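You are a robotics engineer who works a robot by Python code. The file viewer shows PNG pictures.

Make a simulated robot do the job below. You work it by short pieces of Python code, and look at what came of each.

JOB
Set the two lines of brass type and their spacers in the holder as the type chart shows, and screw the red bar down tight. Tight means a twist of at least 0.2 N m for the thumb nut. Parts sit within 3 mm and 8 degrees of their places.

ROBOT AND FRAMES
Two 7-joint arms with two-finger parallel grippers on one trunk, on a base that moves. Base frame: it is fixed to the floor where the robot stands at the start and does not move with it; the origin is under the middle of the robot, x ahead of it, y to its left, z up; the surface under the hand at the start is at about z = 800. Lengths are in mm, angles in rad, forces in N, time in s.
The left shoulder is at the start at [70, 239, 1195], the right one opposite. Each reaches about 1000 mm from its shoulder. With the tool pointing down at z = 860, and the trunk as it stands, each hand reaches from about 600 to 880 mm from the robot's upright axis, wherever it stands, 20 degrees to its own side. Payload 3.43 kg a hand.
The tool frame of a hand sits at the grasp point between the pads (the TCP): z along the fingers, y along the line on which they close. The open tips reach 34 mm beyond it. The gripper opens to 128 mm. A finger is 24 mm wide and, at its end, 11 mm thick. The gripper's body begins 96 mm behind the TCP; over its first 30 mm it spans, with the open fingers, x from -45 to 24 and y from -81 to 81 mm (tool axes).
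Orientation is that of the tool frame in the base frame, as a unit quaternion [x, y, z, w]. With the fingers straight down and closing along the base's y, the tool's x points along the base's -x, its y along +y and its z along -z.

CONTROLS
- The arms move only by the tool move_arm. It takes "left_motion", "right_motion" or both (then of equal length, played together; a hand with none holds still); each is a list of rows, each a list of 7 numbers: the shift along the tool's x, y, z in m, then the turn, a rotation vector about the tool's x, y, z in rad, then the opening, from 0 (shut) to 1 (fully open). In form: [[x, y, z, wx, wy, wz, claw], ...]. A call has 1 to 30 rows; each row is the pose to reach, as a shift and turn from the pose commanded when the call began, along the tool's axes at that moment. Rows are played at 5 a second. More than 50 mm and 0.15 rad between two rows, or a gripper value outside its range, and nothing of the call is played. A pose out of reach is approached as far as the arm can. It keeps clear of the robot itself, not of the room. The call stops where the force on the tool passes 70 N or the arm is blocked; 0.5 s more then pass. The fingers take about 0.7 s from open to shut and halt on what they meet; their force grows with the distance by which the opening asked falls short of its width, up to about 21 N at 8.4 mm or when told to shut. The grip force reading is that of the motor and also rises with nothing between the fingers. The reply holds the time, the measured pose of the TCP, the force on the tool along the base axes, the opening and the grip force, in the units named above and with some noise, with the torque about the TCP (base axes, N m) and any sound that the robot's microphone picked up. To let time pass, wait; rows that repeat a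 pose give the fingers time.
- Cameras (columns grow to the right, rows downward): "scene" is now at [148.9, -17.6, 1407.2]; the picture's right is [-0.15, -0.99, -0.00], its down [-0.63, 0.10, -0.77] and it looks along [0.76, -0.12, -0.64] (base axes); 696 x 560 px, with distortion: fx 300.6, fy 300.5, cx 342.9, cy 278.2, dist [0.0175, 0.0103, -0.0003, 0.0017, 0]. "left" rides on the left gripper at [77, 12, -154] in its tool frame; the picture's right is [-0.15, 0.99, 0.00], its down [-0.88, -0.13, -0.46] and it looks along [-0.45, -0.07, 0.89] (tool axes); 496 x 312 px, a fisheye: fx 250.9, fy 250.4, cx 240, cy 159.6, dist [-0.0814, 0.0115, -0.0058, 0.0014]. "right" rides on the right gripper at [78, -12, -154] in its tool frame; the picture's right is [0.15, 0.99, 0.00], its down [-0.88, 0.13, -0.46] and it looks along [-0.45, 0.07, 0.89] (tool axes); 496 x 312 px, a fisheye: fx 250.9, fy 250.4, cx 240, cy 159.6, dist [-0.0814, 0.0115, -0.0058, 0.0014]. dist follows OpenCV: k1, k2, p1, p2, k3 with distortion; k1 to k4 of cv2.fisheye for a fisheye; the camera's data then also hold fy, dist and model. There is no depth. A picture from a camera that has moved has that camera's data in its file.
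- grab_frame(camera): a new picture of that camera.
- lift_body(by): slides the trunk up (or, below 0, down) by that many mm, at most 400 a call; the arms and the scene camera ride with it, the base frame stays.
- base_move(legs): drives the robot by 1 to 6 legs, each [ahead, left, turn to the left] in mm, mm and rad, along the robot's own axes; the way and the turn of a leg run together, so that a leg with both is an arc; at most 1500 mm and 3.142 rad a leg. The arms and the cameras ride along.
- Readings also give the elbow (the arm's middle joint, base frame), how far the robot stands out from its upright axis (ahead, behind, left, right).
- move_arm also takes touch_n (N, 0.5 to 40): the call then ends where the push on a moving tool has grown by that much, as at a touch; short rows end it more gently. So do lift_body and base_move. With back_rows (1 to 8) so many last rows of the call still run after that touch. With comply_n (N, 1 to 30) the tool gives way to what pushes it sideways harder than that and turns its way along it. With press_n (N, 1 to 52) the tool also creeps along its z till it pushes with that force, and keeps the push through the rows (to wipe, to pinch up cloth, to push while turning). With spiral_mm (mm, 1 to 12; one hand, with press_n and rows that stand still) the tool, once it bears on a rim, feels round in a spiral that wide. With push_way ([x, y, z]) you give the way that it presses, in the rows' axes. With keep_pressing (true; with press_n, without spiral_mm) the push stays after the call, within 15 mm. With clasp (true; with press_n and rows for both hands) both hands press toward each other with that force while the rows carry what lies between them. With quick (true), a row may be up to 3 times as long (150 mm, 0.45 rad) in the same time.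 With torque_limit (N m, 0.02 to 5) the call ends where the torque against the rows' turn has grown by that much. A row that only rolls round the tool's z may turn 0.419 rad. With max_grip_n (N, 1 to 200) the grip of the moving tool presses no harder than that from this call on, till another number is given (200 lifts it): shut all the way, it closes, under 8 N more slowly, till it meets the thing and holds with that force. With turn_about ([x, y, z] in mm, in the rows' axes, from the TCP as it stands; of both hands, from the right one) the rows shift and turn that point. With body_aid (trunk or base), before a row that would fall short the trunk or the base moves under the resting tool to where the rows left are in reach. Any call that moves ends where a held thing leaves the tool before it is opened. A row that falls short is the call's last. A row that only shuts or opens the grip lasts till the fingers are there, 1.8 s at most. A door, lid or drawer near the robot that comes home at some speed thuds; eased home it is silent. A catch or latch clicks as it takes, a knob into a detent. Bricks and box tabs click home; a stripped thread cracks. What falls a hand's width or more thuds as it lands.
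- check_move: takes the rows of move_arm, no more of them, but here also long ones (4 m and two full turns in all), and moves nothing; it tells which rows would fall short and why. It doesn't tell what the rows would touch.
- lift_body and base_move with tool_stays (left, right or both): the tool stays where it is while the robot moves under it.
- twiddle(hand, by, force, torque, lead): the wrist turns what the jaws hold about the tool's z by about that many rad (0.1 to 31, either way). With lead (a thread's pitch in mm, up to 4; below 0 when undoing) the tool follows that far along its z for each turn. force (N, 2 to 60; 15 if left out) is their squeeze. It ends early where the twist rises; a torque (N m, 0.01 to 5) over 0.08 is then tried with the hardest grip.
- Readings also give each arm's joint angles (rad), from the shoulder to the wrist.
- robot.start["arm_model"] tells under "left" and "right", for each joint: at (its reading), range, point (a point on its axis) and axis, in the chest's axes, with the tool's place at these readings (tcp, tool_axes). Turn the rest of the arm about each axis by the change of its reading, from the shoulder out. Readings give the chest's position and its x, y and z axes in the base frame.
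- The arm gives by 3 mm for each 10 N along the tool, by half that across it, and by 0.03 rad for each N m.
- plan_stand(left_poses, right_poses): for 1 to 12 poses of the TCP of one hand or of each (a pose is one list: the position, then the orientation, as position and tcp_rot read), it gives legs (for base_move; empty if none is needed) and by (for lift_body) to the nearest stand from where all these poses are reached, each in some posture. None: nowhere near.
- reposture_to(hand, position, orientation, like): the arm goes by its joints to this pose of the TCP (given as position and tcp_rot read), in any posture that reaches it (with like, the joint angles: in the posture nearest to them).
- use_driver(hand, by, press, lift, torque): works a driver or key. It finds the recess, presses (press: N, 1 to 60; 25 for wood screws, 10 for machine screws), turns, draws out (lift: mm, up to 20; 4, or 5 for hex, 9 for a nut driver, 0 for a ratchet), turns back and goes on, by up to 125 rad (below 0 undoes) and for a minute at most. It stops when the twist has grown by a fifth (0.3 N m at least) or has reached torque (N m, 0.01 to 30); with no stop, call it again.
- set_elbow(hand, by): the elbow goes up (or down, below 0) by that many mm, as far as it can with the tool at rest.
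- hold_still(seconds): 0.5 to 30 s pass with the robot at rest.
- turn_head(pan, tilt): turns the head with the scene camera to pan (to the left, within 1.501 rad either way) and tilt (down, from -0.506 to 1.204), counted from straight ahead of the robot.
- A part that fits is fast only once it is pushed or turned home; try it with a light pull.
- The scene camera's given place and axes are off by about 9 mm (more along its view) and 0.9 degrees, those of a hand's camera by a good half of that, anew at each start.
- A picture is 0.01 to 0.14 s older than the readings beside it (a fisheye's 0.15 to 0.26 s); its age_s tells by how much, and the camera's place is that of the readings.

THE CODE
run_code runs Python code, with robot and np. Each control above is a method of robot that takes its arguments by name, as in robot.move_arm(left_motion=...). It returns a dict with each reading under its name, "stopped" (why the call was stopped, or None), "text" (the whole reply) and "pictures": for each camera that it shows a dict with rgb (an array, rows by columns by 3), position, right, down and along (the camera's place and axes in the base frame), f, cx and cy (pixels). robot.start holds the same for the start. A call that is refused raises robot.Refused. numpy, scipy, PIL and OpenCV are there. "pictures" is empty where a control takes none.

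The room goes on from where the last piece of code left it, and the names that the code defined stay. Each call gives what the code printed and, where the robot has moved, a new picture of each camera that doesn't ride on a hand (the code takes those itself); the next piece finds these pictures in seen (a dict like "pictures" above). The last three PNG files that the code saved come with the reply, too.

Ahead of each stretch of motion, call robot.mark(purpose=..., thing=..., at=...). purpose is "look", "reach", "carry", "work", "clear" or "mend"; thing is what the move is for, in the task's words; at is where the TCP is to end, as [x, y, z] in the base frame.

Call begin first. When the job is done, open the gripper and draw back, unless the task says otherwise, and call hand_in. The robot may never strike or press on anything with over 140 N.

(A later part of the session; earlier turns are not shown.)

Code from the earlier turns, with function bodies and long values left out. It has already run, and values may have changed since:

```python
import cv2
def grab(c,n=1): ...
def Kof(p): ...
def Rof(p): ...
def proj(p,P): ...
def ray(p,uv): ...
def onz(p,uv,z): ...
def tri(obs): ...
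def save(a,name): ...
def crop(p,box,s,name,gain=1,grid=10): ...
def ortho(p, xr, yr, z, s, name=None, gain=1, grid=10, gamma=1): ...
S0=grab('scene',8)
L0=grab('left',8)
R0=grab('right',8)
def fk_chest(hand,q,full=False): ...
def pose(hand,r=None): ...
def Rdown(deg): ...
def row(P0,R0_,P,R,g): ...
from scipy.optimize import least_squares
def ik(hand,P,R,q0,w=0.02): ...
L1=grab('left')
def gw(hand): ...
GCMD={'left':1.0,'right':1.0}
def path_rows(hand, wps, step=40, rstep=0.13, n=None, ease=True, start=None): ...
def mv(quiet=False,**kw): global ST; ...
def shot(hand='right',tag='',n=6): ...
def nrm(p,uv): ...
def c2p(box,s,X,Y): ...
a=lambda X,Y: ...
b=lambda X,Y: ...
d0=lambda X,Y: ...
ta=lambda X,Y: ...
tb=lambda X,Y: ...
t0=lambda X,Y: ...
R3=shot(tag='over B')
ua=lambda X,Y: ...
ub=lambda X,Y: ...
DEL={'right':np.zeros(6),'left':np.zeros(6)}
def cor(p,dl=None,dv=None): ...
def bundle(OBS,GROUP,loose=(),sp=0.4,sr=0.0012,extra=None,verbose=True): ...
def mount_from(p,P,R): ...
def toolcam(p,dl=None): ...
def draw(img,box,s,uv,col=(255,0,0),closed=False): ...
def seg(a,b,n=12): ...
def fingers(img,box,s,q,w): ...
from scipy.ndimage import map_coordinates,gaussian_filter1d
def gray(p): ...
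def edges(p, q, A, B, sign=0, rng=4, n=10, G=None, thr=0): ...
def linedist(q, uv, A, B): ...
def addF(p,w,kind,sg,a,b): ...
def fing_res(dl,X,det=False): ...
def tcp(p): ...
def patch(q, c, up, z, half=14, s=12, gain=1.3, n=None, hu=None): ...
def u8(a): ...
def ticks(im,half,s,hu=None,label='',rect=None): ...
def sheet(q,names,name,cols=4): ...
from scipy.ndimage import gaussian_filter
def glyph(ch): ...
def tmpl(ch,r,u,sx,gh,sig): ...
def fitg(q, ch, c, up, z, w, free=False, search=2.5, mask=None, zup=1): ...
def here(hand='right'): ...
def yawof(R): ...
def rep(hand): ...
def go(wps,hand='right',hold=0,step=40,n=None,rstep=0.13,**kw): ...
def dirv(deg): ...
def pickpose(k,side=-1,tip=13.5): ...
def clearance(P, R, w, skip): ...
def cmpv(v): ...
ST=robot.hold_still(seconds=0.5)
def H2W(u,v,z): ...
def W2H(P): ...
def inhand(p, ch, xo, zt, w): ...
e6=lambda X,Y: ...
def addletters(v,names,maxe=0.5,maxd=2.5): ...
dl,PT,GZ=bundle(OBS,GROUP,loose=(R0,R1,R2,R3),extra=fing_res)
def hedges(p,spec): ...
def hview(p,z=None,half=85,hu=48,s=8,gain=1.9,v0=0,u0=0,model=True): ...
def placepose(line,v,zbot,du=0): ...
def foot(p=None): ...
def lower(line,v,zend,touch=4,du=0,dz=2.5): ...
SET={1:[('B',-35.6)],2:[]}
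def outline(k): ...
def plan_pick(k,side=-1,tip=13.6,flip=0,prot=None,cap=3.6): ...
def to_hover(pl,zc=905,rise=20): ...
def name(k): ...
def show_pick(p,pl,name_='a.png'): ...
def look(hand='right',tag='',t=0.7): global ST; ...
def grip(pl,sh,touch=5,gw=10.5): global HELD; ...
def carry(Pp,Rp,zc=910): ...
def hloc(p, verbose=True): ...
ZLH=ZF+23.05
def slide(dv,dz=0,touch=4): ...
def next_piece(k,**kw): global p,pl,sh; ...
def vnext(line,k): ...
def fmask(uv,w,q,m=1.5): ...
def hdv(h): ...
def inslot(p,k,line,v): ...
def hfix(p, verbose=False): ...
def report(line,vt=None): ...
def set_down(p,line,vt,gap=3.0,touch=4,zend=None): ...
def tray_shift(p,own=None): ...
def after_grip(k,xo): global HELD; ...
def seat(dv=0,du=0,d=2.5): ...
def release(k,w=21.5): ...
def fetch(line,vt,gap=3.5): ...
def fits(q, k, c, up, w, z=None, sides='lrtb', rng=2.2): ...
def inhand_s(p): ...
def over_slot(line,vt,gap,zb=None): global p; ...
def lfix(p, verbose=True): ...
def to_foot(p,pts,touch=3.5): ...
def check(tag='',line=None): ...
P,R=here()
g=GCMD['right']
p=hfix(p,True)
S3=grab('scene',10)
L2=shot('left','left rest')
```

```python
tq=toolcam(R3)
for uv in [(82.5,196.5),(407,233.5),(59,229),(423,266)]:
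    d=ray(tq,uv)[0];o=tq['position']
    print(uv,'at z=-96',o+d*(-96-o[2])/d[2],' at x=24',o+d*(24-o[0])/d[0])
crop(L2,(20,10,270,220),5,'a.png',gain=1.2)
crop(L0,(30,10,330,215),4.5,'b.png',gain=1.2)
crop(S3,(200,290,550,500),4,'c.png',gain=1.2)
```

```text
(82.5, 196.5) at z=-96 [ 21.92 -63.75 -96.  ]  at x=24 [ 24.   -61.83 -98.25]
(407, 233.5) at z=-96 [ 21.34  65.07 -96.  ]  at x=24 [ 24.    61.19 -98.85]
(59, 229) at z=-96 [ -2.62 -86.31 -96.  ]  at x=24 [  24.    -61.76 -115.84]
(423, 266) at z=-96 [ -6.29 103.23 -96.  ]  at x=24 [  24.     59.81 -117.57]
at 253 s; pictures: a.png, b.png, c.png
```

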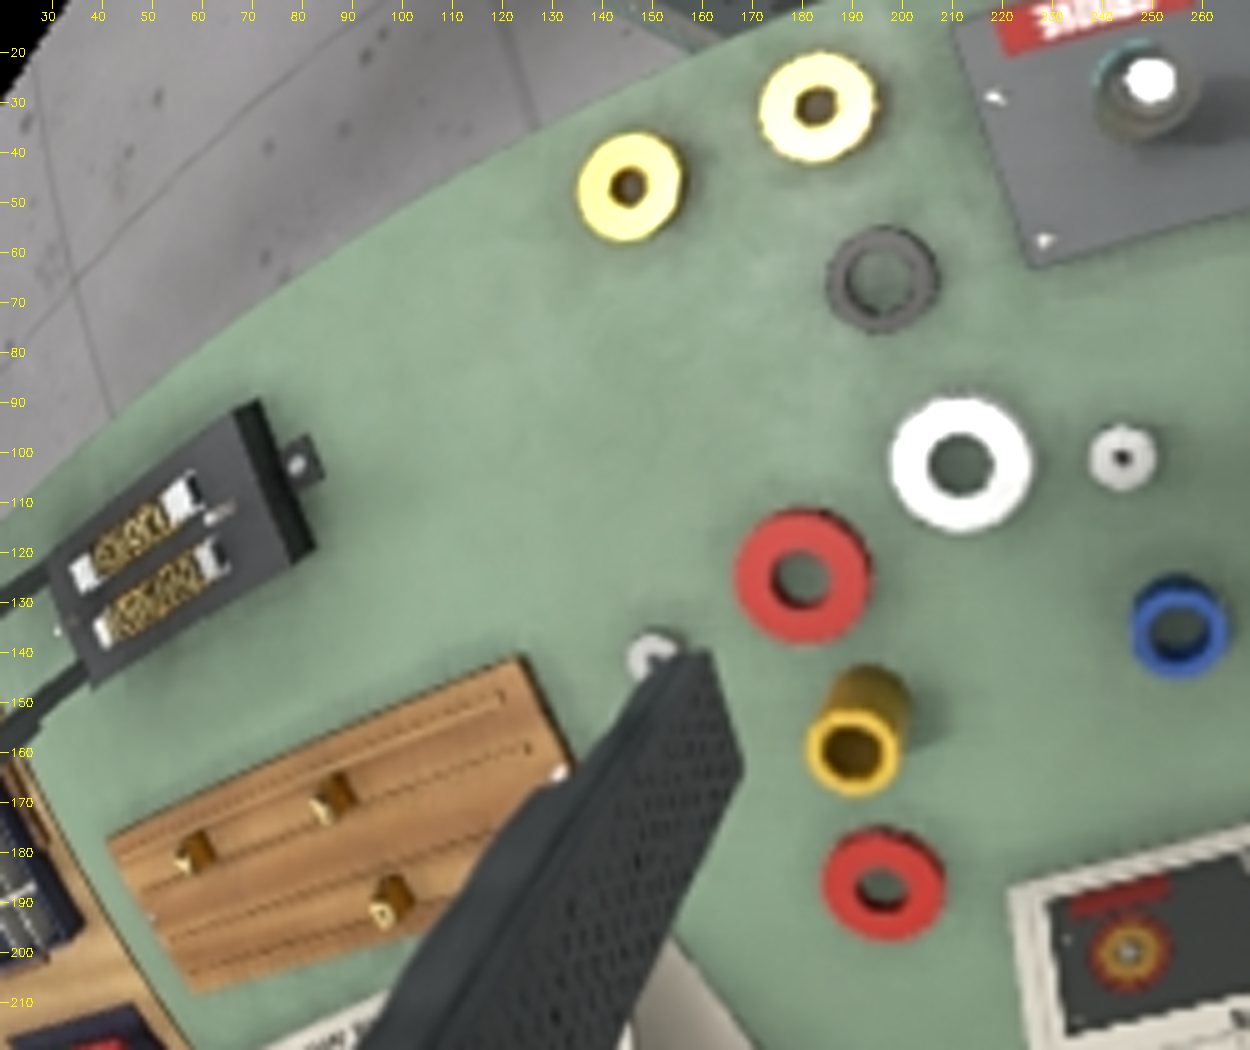

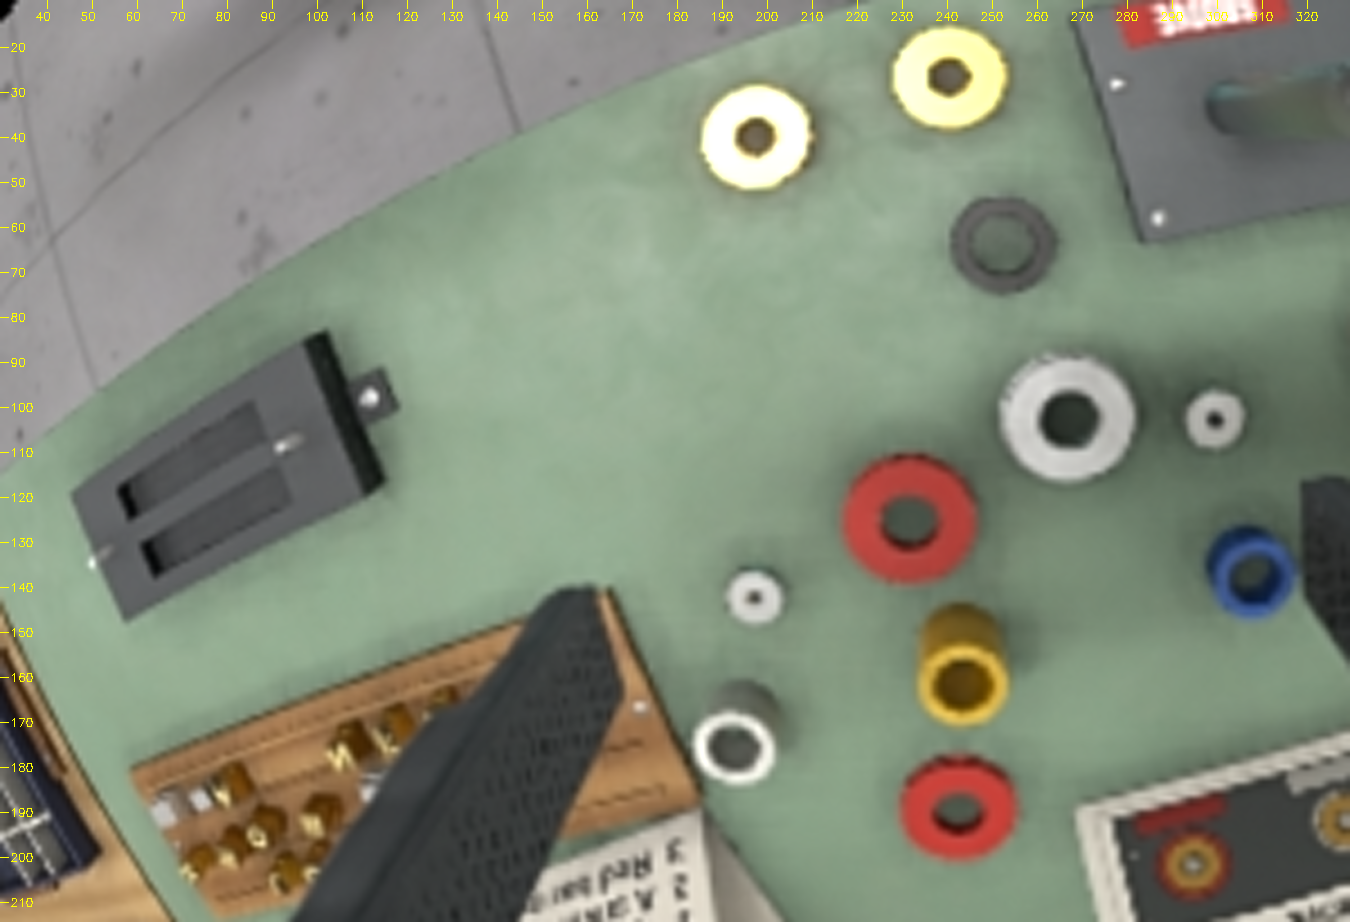

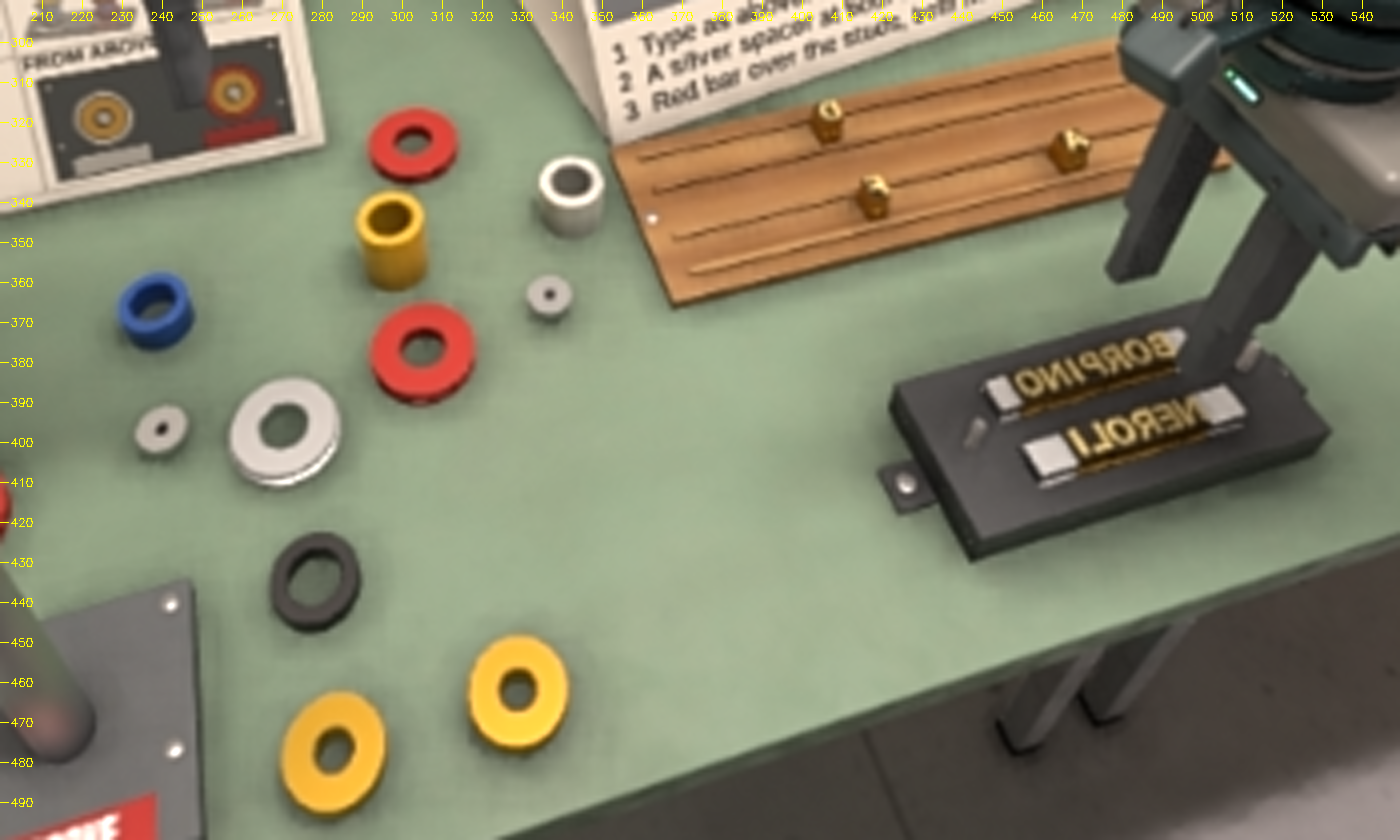

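```python
S0['hand']=S3['hand']='scene';DEL['scene']=np.zeros(6)
OB2={}
def addo(v,box,s,d):
    for k,xy in d.items(): OB2.setdefault(k,[]).append((v,c2p(box,s,*xy)))
addo(L2,(20,10),5,dict(hNL=(232,411),hFL=(291,566),hFR=(92,689),tNL=(520,654),tNR=(106,841),tFR=(199,993),scrL=(559,773),nutB=(1123,457),Y1=(630,187),Y2=(818,106),g1=(995,97),g2=(1046,241),W1=(961,465),cBR=(1008,887),ear=(297,465),YT=(853,753)))
addo(L0,(30,10),4.5,dict(hNL=(301,342),hFL=(358,499),hNR=(70,494),hFR=(125,623),studR=(93,563),studL=(281,446),scrL=(640,707),tNR=(130,771),nutA=(755,597),nutB=(1215,419),Y1=(757,137),Y2=(950,77),g1=(1117,84),g2=(1158,217),W1=(1070,419),cBR=(1076,810),ear=(370,398),YT=(963,684),WT=(735,748),s2NR=(115,488),s2FR=(128,521),s1NR=(139,547),s1FR=(153,579)))
addo(S3,(200,290),4,dict(hNL=(976,541),hFL=(897,385),hNR=(1332,430),scrL=(652,218),tNL=(673,304),tFL=(610,149),nutA=(549,295),nutB=(161,428),Y1=(518,690),Y2=(334,751),g1=(175,750),g2=(171,604),W1=(284,426),cBR=(325,145),ear=(906,484),YT=(391,217),WT=(571,181)))
addo(S3,(20,290),8,dict(bh=(326,612),cBL=(596,605),bl1=(349,818),bl2=(281,957),YT2=(559,820),GT=(899,770)))
addo(L2,(320,60),8,dict(bh=(709,648),cBL=(552,651),bl1=(636,445),bl2=(632,320),YT2=(494,395),GT=(256,431)))
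addo(S0,(90,250),7,dict(bh=(307,643),cBL=(520,640),bl1=(369,788),bl2=(343,888),YT2=(557,787),GT=(806,758)))
addo(S0,(460,325),9,dict(hFL=(103,311),hNL=(327,601),hFR=(760,134),hNR=(1031,397),ear=(142,501)))
addo(S0,(380,165),7,dict(scrL=(198,1110),tNL=(248,1246),tFL=(115,1013),tNR=(1141,1026),nutA=(50,1227),WT=(70,1050)))
addo(R0,(140,170),7,dict(nutA=(1317,191),WT=(1217,359),scrL=(1097,274)))
# left fingers' edges
FEL=[]
def addFL(p,w,kind,sg,a,b,rng=5):
    y=sg*w/2;A,B={'tip':((a,y,34),(b,y,34)),'back':((-12,y,a),(-12,y,b))}[kind]
    e=edges(p,toolcam(p),A,B,rng=rng,n=8);FEL.append((p,w,kind,sg,e));print(w,kind,sg,linedist(toolcam(p),e,A,B))
for sg in (-1,1): addFL(L0 if sg==1 else L2,128,'tip',sg,9,-9);addFL(L0 if sg==1 else L2,128,'back',sg,28,5)
def bundle2(OB,known,FE_,verbose=True):
    keys=[k for k in OB if k in known or len(OB[k])>1];views=[]
    for k in keys:
        for p,uv in OB[k]:
            if not any(p is v for v in views): views.append(p)
    X0=np.array([known[k] if k in known else tri([(cor(p),uv) for p,uv in OB[k]])[0] for k in keys]);nv=len(views);nk=len(keys)
    per=[[(i,uv) for i,k in enumerate(keys) for p,uv in OB[k] if p is v] for v in views]
    def f(x,det=False):
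        D={'left':x[:6],'scene':x[6:12],'right':DEL['right']};dv=x[12:12+6*nv].reshape(nv,6);X=x[12+6*nv:].reshape(nk,3);res=[];E=[]
        for j,v in enumerate(views):
            q=cor(v,D[v.get('hand','right')],dv[j]);e=proj(q,X[[i for i,_ in per[j]]])-np.array([uv for _,uv in per[j]]);E.append(e)
            res+= [e.ravel()/.35,dv[j]/np.r_[[.8]*3,[.0018]*3]]
        res+=[x[:6]/np.r_[[3]*3,[.008]*3],x[6:12]/np.r_[[7]*3,[.013]*3]]
        res+=[(X[i]-known[k])/.6 for i,k in enumerate(keys) if k in known]
        q=toolcam(L0,x[:6])
        for p,w,kind,sg,e in FE_:
            y=sg*(w/2+.47);A,B={'tip':((9,y,34),(-9,y,34)),'back':((-11.87,y,28),(-11.87,y,-5))}[kind]
            res.append([np.median(linedist(q,e,A,B))/.3])
        return E if det else np.concatenate(res)
    s=least_squares(f,np.r_[DEL['left'],DEL['scene'],np.zeros(6*nv),X0.ravel()],loss='soft_l1',f_scale=2,x_scale='jac');x=s.x
    sd=np.sqrt(np.diag(np.linalg.inv(s.jac.T@s.jac)))
    if verbose:
        print('left',x[:3],np.degrees(x[3:6]),sd[:3],np.degrees(sd[3:6]),'scene',x[6:9],np.degrees(x[9:12]),'fingers',s.fun[-len(FE_):])
        for j,e in enumerate(f(x,True)): print(views[j].get('hand'),views[j].get('tag'),x[12+6*j:15+6*j],'rms %.2f'%np.sqrt((e**2).mean()))
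    return x[:6],x[6:12],dict(zip(keys,x[12+6*nv:].reshape(nk,3))),dict(zip(keys,sd[12+6*nv:].reshape(nk,3)))
dL,dS,P2,SD2=bundle2(OB2,PT,FEL);DEL['left']=dL;DEL['scene']=dS
TA=8.2
def T2(P): P=np.atleast_2d(P);return np.c_[P[:,:2]@dirv(TA)[:2],P[:,:2]@dirv(TA+90)[:2],P[:,2]]
def TW(U,V,z): return U*dirv(TA)+V*dirv(TA+90)+[0,0,z]
for k in P2:
    if k not in PT: print(k,P2[k],SD2[k],T2(P2[k]))
```

```text
128 tip -1 [0.81 0.71 0.81 0.81 0.71 0.92 0.71 0.61]
128 back -1 [ 0.1  0.3  0.2  0.1 -0.  -0.2 -0.3 -0.3]
128 tip 1 [-2.96 -2.97 -2.86 -2.86 -2.86 -2.87 -3.07 -3.07]
128 back 1 [-3.27 -3.27 -3.47 -3.47 -3.37 -3.47 -3.57 -3.57]
left [-0.93 -1.03  3.52] [-0.32 -0.05  0.55] [0.47 0.68 0.48] [0.16 0.12 0.1 ] scene [-0.2  -5.6  17.46] [ 0.16 -0.11 -0.55] fingers [ 0.2   0.06 -0.05 -0.08]
left left rest [ 0.04 -0.28 -0.19] rms 0.17
left None [-0.24 -0.05  0.18] rms 0.26
scene None [ 0.19 -0.07  0.01] rms 0.26
scene None [-0.04  0.05 -0.05] rms 0.25
None None [ 0.52 -0.27  0.26] rms 0.10
nutB [567.69  11.05 812.39] [1.22 0.71 2.7 ] [[563.46 -70.04 812.39]]
Y1 [ 419.86 -157.64  814.16] [0.66 0.68 2.  ] [[ 393.09 -215.91  814.16]]
Y2 [408.64 -78.25 813.59] [0.72 0.61 2.1 ] [[ 393.3  -135.73  813.59]]
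g1 [419.42 -12.55 813.02] [0.79 0.66 2.27] [[413.34 -72.25 813.02]]
g2 [478.57  -3.92 813.42] [0.89 0.65 2.42] [[473.11 -72.14 813.42]]
W1 [560.8  -51.05 810.32] [1.12 0.58 2.52] [[ 547.79 -130.52  810.32]]
cBR [757.06 -69.5  806.64] [2.6  0.68 3.44] [[ 739.41 -176.77  806.64]]
ear [ 487.86 -362.35  806.9 ] [0.75 1.06 1.86] [[ 431.19 -428.23  806.9 ]]
YT [ 660.27 -112.04  844.51] [1.65 0.66 2.66] [[ 637.53 -205.07  844.51]]
nutA [ 617.92 -197.82  813.46] [1.08 0.56 1.64] [[ 583.39 -283.93  813.46]]
WT [ 681.66 -219.88  833.12] [1.28 0.6  1.66] [[ 643.33 -314.86  833.12]]
bh [707.94 415.46 806.16] [3.49 3.97 4.69] [[759.95 310.24 806.16]]
cBL [700.6  345.8  804.53] [3.38 3.39 4.61] [[742.76 242.34 804.53]]
bl1 [631.99 365.21 817.36] [2.55 3.15 4.12] [[677.62 271.33 817.36]]
bl2 [593.17 358.21 820.03] [2.2  2.92 3.92] [[638.2  269.94 820.03]]
YT2 [604.34 292.97 843.08] [2.11 2.44 3.62] [[639.94 203.77 843.08]]
GT [611.97 223.89 833.43] [2.04 1.92 3.49] [[637.65 134.32 833.43]]
at 253 s; pictures: none, as the robot has not moved
```

```python
ZTAB=803.5
def tview(p,U0,V0,z,hu=130,half=100,s=3.5,gain=1.4):
    im=u8(patch(cor(p),TW(U0,V0,0),TA,z,half=half,hu=hu,s=s,gain=gain))
    for U in range(int(U0-hu)//10*10+10,int(U0+hu),10):
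        y=int((hu-(U-U0))*s);cv2.line(im,(0,y),(6,y),(0,255,255),1)
        if U%20==0: cv2.putText(im,str(U),(8,y+4),0,.38,(0,255,255),1)
    for V in range(int(V0-half)//10*10+10,int(V0+half),10):
        x=int((half-(V-V0))*s);cv2.line(im,(x,0),(x,6),(0,255,255),1)
        if V%20==0: cv2.putText(im,str(V),(x-12,18),0,.38,(0,255,255),1)
    return im
save(np.hstack([tview(v,785,290,ZTAB,hu=175,half=80,s=2.8) for v in (S0,S3,L2)]),'a.png')
for v,pts in ((S0,[(136.5,291.5),(120,337),(98,399)]),(S3,[c2p((20,290),8,455,180),c2p((20,290),8,200,610),c2p((20,290),8,0,975)]),(L2,[c2p((320,60),8,770,640),c2p((320,60),8,765,200)])):
    print('table edge',T2(onz(cor(v),pts,ZTAB)))
for z in (806,808,810): print(z,'holes',T2(onz(cor(S0),[c2p((90,250),7,307,643),c2p((90,250),7,402,339)],z)),'ends',T2(onz(cor(S3),[c2p((20,290),8,272,655),c2p((20,290),8,353,642)],z)))
```

```text
table edge [[962.51 345.03 803.5 ]
 [787.38 346.42 803.5 ]
 [618.62 345.75 803.5 ]]
table edge [[945.6  340.57 803.5 ]
 [773.68 345.1  803.5 ]
 [665.57 342.87 803.5 ]]
table edge [[765.71 340.92 803.5 ]
 [616.52 345.02 803.5 ]]
806 holes [[760.38 310.74 806.  ]
 [920.89 309.67 806.  ]] ends [[748.68 318.57 806.  ]
 [747.   299.86 806.  ]]
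808 holes [[758.36 309.54 808.  ]
 [918.33 308.48 808.  ]] ends [[746.8  316.89 808.  ]
 [745.13 298.25 808.  ]]
810 holes [[756.35 308.35 810.  ]
 [915.77 307.29 810.  ]] ends [[744.93 315.22 810.  ]
 [743.26 296.64 810.  ]]
at 253 s; pictures: a.png
```

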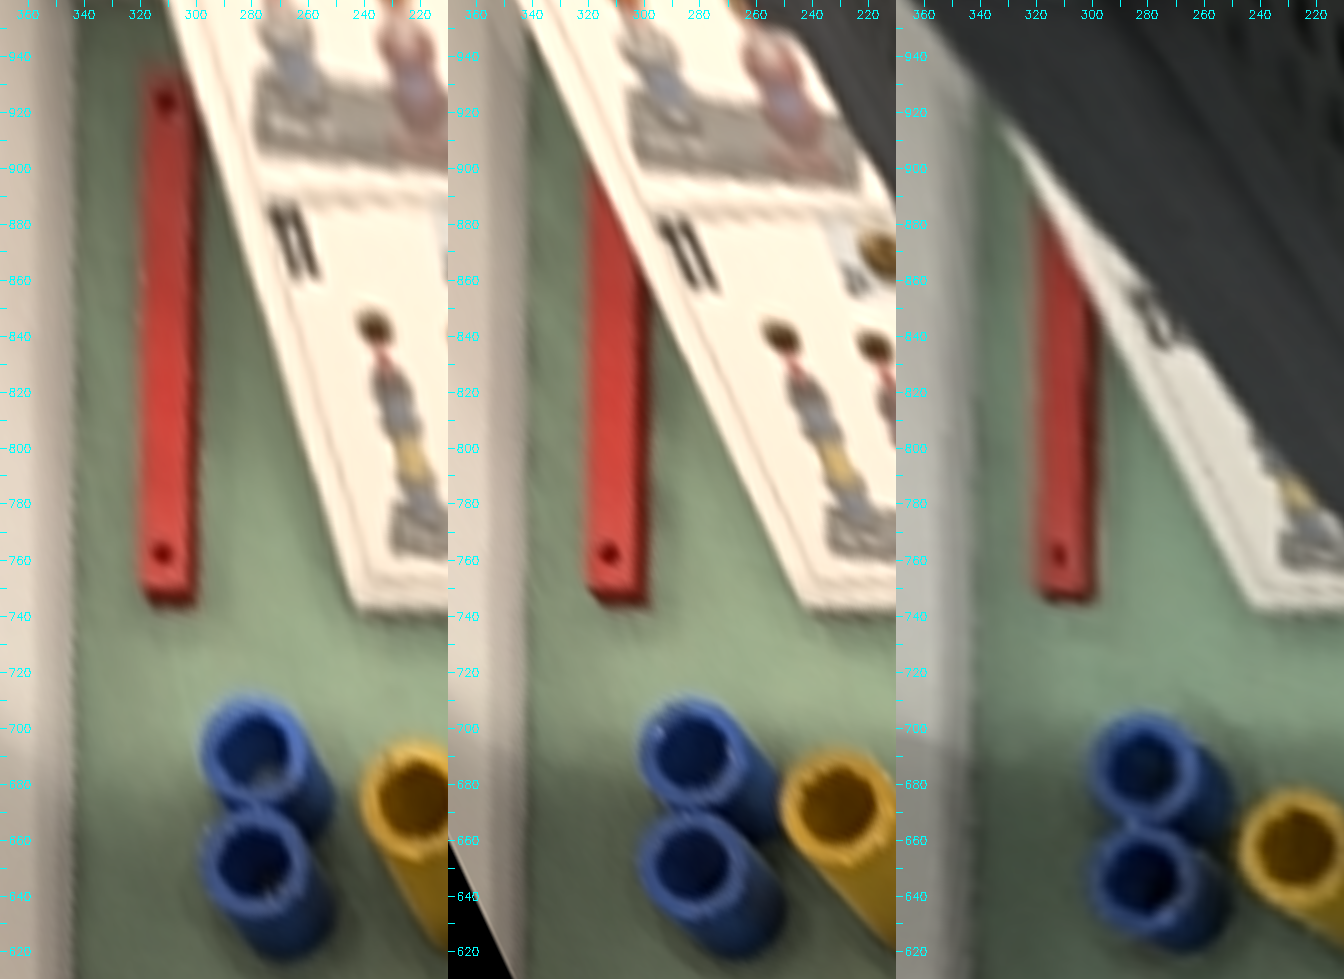

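```python
def darkline(p,a,b,n=12,rng=7):
    G=gaussian_filter(gray(p),1.0);a=np.array(a,float);b=np.array(b,float);t=(b-a)/np.linalg.norm(b-a);nn=np.array([-t[1],t[0]]);out=[]
    s=np.arange(-rng,rng+.01,.1)
    for u in np.linspace(a,b,n):
        pr=np.mean([map_coordinates(G,[u[1]+s*nn[1]+k*t[1],u[0]+s*nn[0]+k*t[0]],order=1) for k in (-2,-1,0,1,2)],0);out.append(u+s[np.argmin(pr)]*nn)
    return np.array(out)
Ls=[]
for v,a_,b_ in ((S0,(3,91),(22,120)),(S0,(112,254),(125,274)),(S3,(3,213),(58,284)),(L2,(438,232),(458,268))):
    e=darkline(v,a_,b_);q=cor(v);d=ray(q,e);az=np.degrees(np.arctan2(d[:,1],d[:,0]));print(az.round(2),q['position']);Ls.append((q['position'][:2],np.median(az)))
def inter(A,B):
    M=np.c_[dirv(A[1])[:2],-dirv(B[1])[:2]];t=np.linalg.solve(M,B[0]-A[0]);return T2(np.r_[A[0]+t[0]*dirv(A[1])[:2],0])
print(inter(Ls[0],Ls[2]),inter(Ls[1],Ls[2]),inter(Ls[0],Ls[3]),inter(Ls[1],Ls[3]),inter(Ls[2],Ls[3]))
crop(S0,(0,380,160,560),6,'a.png',gain=1.3);crop(R0,(330,0,496,200),6,'b.png',gain=1.5);crop(S0,(90,230,170,320),11,'c.png',gain=1.3)
```

```text
[35.35 35.55 34.21 34.21 34.21 34.21 34.21 34.2  34.2  34.2  34.2  34.19] [ 165.74  -20.   1400.34]
[33.99 34.01 34.01 34.   34.   34.01 34.02 34.04 34.05 34.07 34.09 34.08] [ 165.74  -20.   1400.34]
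[42.55 42.22 42.23 42.23 42.24 42.23 42.23 42.23 42.22 42.23 42.24 42.26] [ 215.54 -149.31 1400.34]
[43.59 43.52 45.05 45.08 45.12 43.32 43.28 43.26 43.24 43.23 43.23 43.23] [ 451.14   20.87 1280.1 ]
[[993.43 362.6    0.  ]] [[975.67 350.61   0.  ]] [[1105.26  417.16    0.  ]] [[1087.65  404.79    0.  ]] [[1866.03  951.82    0.  ]]
at 253 s; pictures: a.png, b.png, c.png
```

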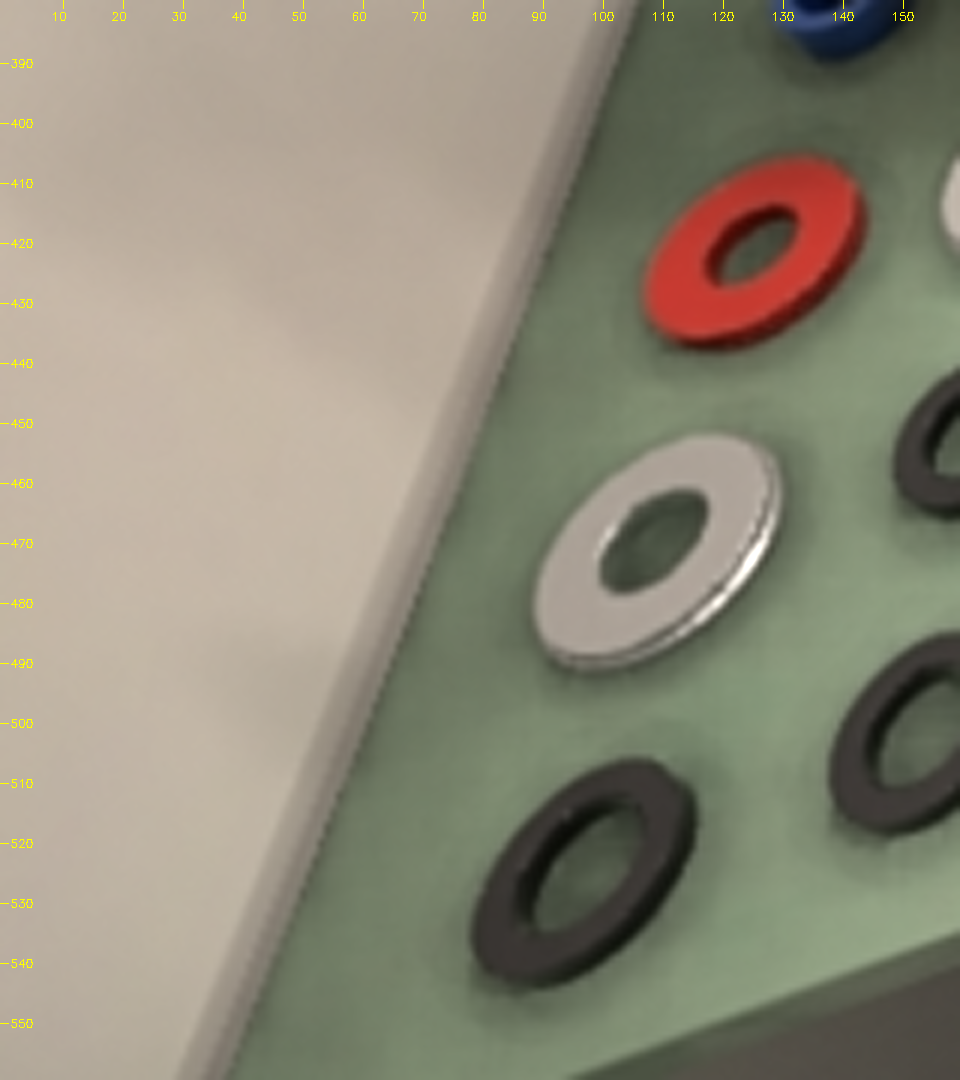

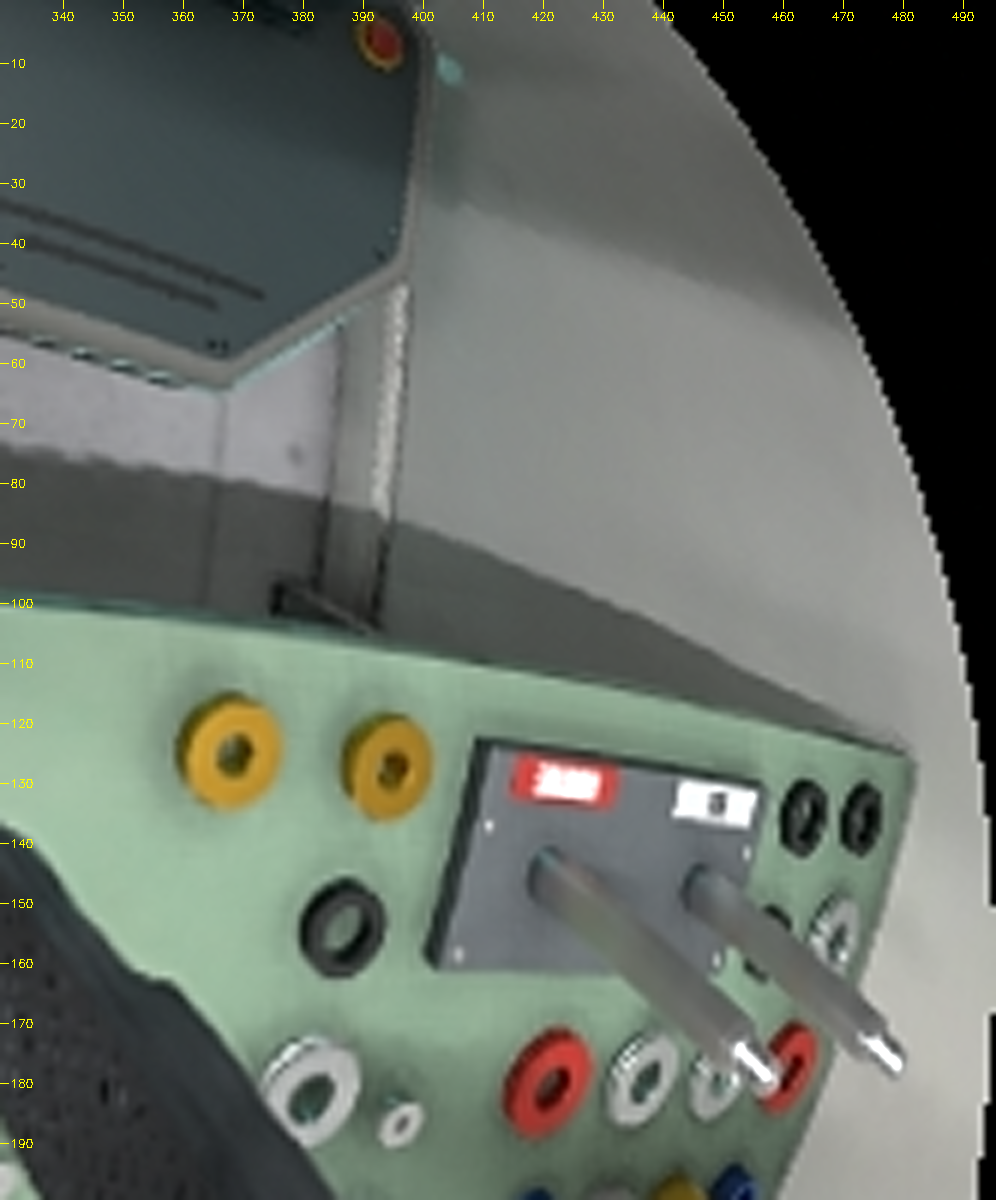

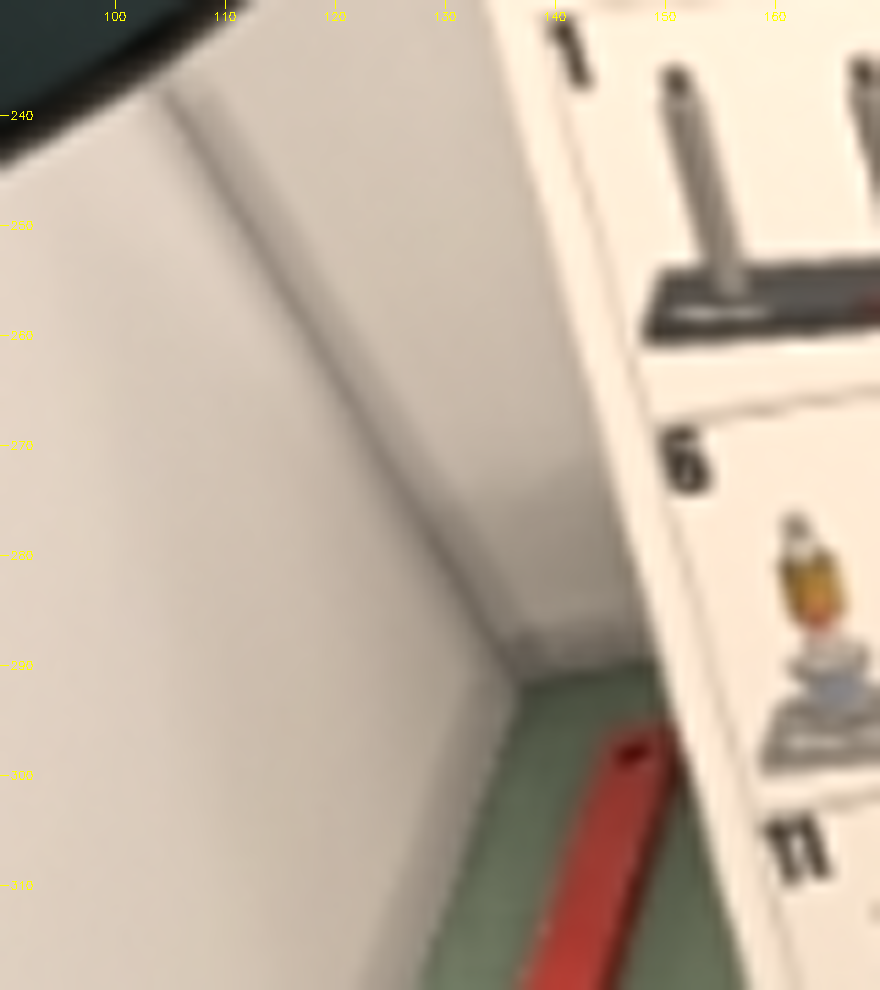

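```python
print('legs',T2(onz(cor(S3),[(455,478),(476,470)],0)),T2(onz(cor(S0),[(205,555)],0)))
CH=np.array(ST['chest position']);print(CH,ST['robot x, y, heading'],T2(np.array([50.7,-132.4,0])))
qL=np.array(ST['left_joint angles']);PL,RL=here('left')
for dV,dU in ((-130,0),(-170,0),(-170,30)):
    off=TW(dU,dV,0)
    for nm,P,yaw in (('hover',TW(736,256,890),178),('sweep',TW(736,256,839),178),('swept',TW(730,226,839),178),('grasp',TW(760,280,838),201),('grasp2',TW(760,280,838),21),('place',H2W(0,79,859),98.2),('place2',H2W(0,79,859),278.2)):
        q,e,m=ik('left',P-off-CH,Rdown(yaw),qL)
        el=fk_chest('left',q,1)[2][3]+CH+off
        c=robot.check_move(left_motion=[row(PL,RL,P-off,Rdown(yaw),1)])['text']
        print(dV,dU,nm,q,round(e,2),round(m,2),T2(el)[0].round(),c[:170])
```

```text
legs [[ 476.23 -741.89    0.  ]
 [ 477.62 -840.54    0.  ]] [[493.95 343.33   0.  ]]
[  54.  -133.1 1194.6] [50.7, -132.4, -0.004] [[  31.3  -138.28    0.  ]]
-130 0 hover [ 1.53  1.13 -1.7   1.27 -1.57  1.39 -3.  ] 1.8 0.0 [ 397.  301. 1181.] left hand would fall short: row 1 (row 1: joint 7 at its end (1 is at the shoulder); short by 28.0 mm and 0.0 rad; another posture of the arm reaches the last pose; with 
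-130 0 sweep [ 1.46  1.11 -1.74  1.24 -1.57  1.29 -3.  ] 1.96 0.0 [ 402.  295. 1164.] left hand would fall short: row 1 (row 1: joint 7 at its end (1 is at the shoulder); short by 34.0 mm and 0.0 rad; another posture of the arm reaches the last pose; with 
-130 0 swept [ 1.42  1.09 -1.68  1.26 -1.57  1.32 -3.  ] 0.39 0.0 [ 407.  291. 1157.] left hand would fall short: row 1 (row 1: joint 7 at its end (1 is at the shoulder); short by 3.0 mm and 0.0 rad; another posture of the arm reaches the last pose; with b
-130 0 grasp [ 1.36  1.02 -1.57  0.94 -1.56  1.36 -2.85] 0.0 0.15 [ 429.  269. 1142.] every row is in reach
-130 0 grasp2 [ 1.22  0.73 -2.57  0.03 -2.86 -1.49 -3.  ] 27.6 0.0 [ 472.  187. 1056.] left hand would fall short: row 1 (row 1: joint 6, 7 at its end (1 is at the shoulder); short by 403.0 mm and 1.868 rad; another posture of the arm reaches the last pose;
-130 0 place [ 1.54 -0.05 -1.82  1.82 -1.66  1.34 -2.68] 0.0 0.32 [ 548. -154. 1174.] every row is in reach
-130 0 place2 [ 1.5  -0.04 -1.78  1.82 -1.69  1.4   0.46] 0.0 0.36 [ 548. -150. 1157.] every row is in reach
-170 0 hover [ 1.58  1.16 -1.79  1.26 -1.57  1.35 -3.  ] 3.68 0.0 [ 385.  269. 1190.] left hand would fall short: row 1 (row 1: joint 7 at its end (1 is at the shoulder); short by 63.0 mm and 0.0 rad; another posture of the arm reaches the last pose; with 
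-170 0 sweep [ 1.5   1.14 -1.82  1.23 -1.57  1.25 -3.  ] 3.78 0.0 [ 392.  264. 1173.] left hand would fall short: row 1 (row 1: joint 7 at its end (1 is at the shoulder); short by 68.0 mm and 0.0 rad; another posture of the arm reaches the last pose; with 
-170 0 swept [ 1.47  1.13 -1.76  1.25 -1.57  1.28 -3.  ] 2.2 0.0 [ 395.  261. 1166.] left hand would fall short: row 1 (row 1: joint 7 at its end (1 is at the shoulder); short by 37.0 mm and 0.0 rad; another posture of the arm reaches the last pose; with 
-170 0 grasp [ 1.34  1.   -1.54  0.79 -1.55  1.38 -2.99] 0.0 0.01 [ 433.  225. 1138.] every row is in reach
-170 0 grasp2 [ 1.21  0.77 -2.57  0.03 -2.86 -1.46 -3.  ] 28.05 0.0 [ 463.  161. 1057.] left hand would fall short: row 1 (row 1: joint 7 at its end (1 is at the shoulder); short by 431.0 mm and 1.868 rad; another posture of the arm reaches the last pose; wi
-170 0 place [ 1.57  0.03 -1.85  1.93 -1.67  1.31 -2.65] 0.0 0.35 [ 556. -160. 1185.] every row is in reach
-170 0 place2 [ 1.51  0.04 -1.8   1.93 -1.7   1.38  0.48] 0.0 0.44 [ 556. -155. 1164.] every row is in reach
-170 30 hover [ 1.59  1.23 -1.79  1.34 -1.57  1.36 -3.  ] 2.71 0.0 [ 394.  284. 1190.] left hand would fall short: row 1 (row 1: joint 7 at its end (1 is at the shoulder); short by 46.0 mm and 0.0 rad; another posture of the arm reaches the last pose; with 
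-170 30 sweep [ 1.51  1.2  -1.83  1.31 -1.57  1.25 -3.  ] 2.79 0.0 [ 401.  279. 1175.] left hand would fall short: row 1 (row 1: joint 7 at its end (1 is at the shoulder); short by 50.0 mm and 0.0 rad; another posture of the arm reaches the last pose; with 
-170 30 swept [ 1.46  1.19 -1.75  1.34 -1.57  1.28 -3.  ] 1.2 0.0 [ 404.  276. 1168.] left hand would fall short: row 1 (row 1: joint 7 at its end (1 is at the shoulder); short by 19.0 mm and 0.0 rad; another posture of the arm reaches the last pose; with 
-170 30 grasp [ 1.34  1.11 -1.55  0.99 -1.56  1.36 -2.9 ] 0.0 0.1 [ 430.  254. 1144.] every row is in reach
-170 30 grasp2 [ 1.2   0.79 -2.57  0.03 -2.86 -1.5  -3.  ] 28.32 0.0 [ 487.  167. 1055.] left hand would fall short: row 1 (row 1: joint 6, 7 at its end (1 is at the shoulder); short by 420.0 mm and 1.85 rad; another posture of the arm reaches the last pose; 
-170 30 place [ 1.55 -0.   -1.85  1.99 -1.7   1.33 -2.56] 0.0 0.4 [ 584. -172. 1180.] every row is in reach
-170 30 place2 [ 1.51  0.01 -1.8   1.99 -1.72  1.39  0.58] 0.0 0.41 [ 584. -167. 1162.] every row is in reach
at 253 s; pictures: scene
```

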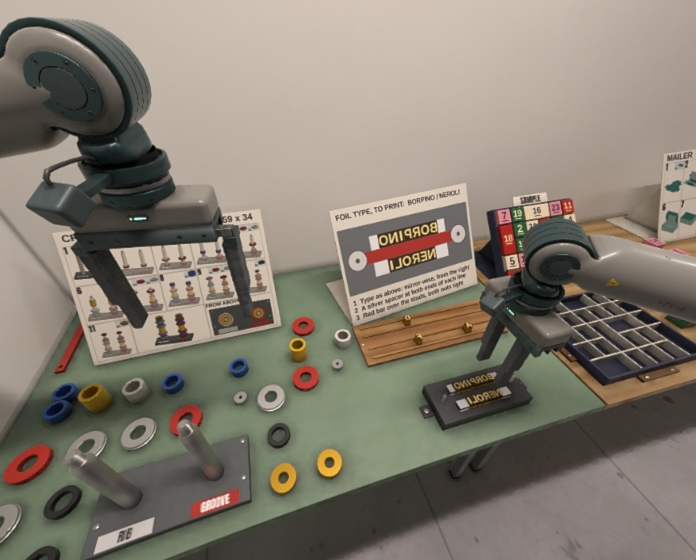

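```python
robot.mark(purpose='reach',thing='red bar',at=TW(736,250,890).tolist())
off=TW(0,-170,0);h=ST['robot x, y, heading'][2]
ST=robot.base_move(legs=[[float(off[0]),float(off[1]),0]]);print(ST['robot x, y, heading'],ST['stopped']);rep('left');rep('right')
wps=[(TW(660,-120,1090),Rdown(235),1),(TW(715,30,1040),Rdown(295),1),(TW(725,150,990),Rdown(345),1)]
rows=path_rows('left',wps,start=here('left'),rstep=.14);print(len(rows),robot.check_move(left_motion=rows)['text'])
```

```text
[74.2, -304.1, -0.002] None
left t 255.6 P [ 551.06 -158.75 1129.28] yaw 179.79 z [0.0007, -0.0024] F [-0.8, 0.4, 0.4] T [-0.01, -0.01, 0.0] w 127.9 gf 0.1 stopped: None
right t 255.6 P [ 529.14 -644.9   936.09] yaw 97.95 z [-0.0043, -0.0025] F [0.3, 0.6, -0.8] T [0.0, 0.02, 0.01] w 40.1 gf 0.1 stopped: None
23 every row is in reach
at 256 s; pictures: scene
```

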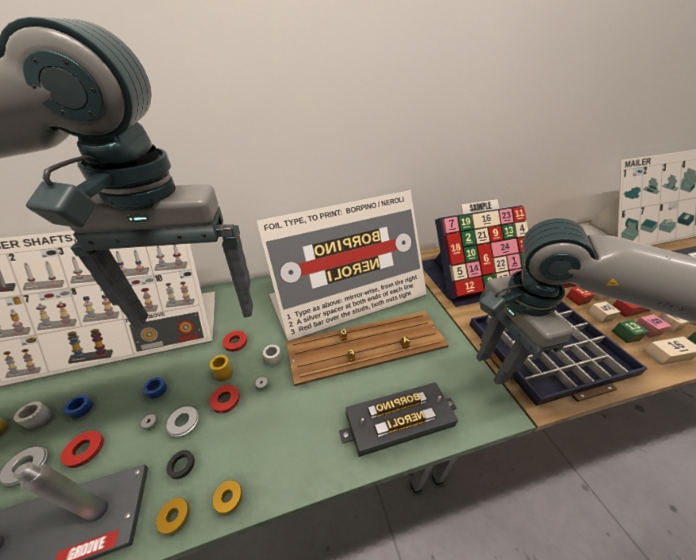

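```python
r=mv(left_motion=rows)
print(ST['left_joint angles'],T2(np.array(ST['left_elbow'])))
L3=look('left','on the way to the bar')
crop(L3,(0,0,496,312),2.7,'a.png',gain=1.3,grid=20)
save(tview(L3,760,240,ZTAB,hu=140,half=130,s=3.5),'b.png')
```

```text
left t 261.2 P [695.81 253.39 990.17] yaw -14.78 z [-0.0017, -0.0051] F [-0.8, -0.5, 0.9] T [0.04, 0.01, 0.01] w 127.9 gf 0.0 stopped: None
[1.66, 1.122, -1.611, 1.389, -1.538, 1.614, 0.012] [[ 400.11  257.46 1210.1 ]]
at 262 s; pictures: scene, a.png, b.png
```

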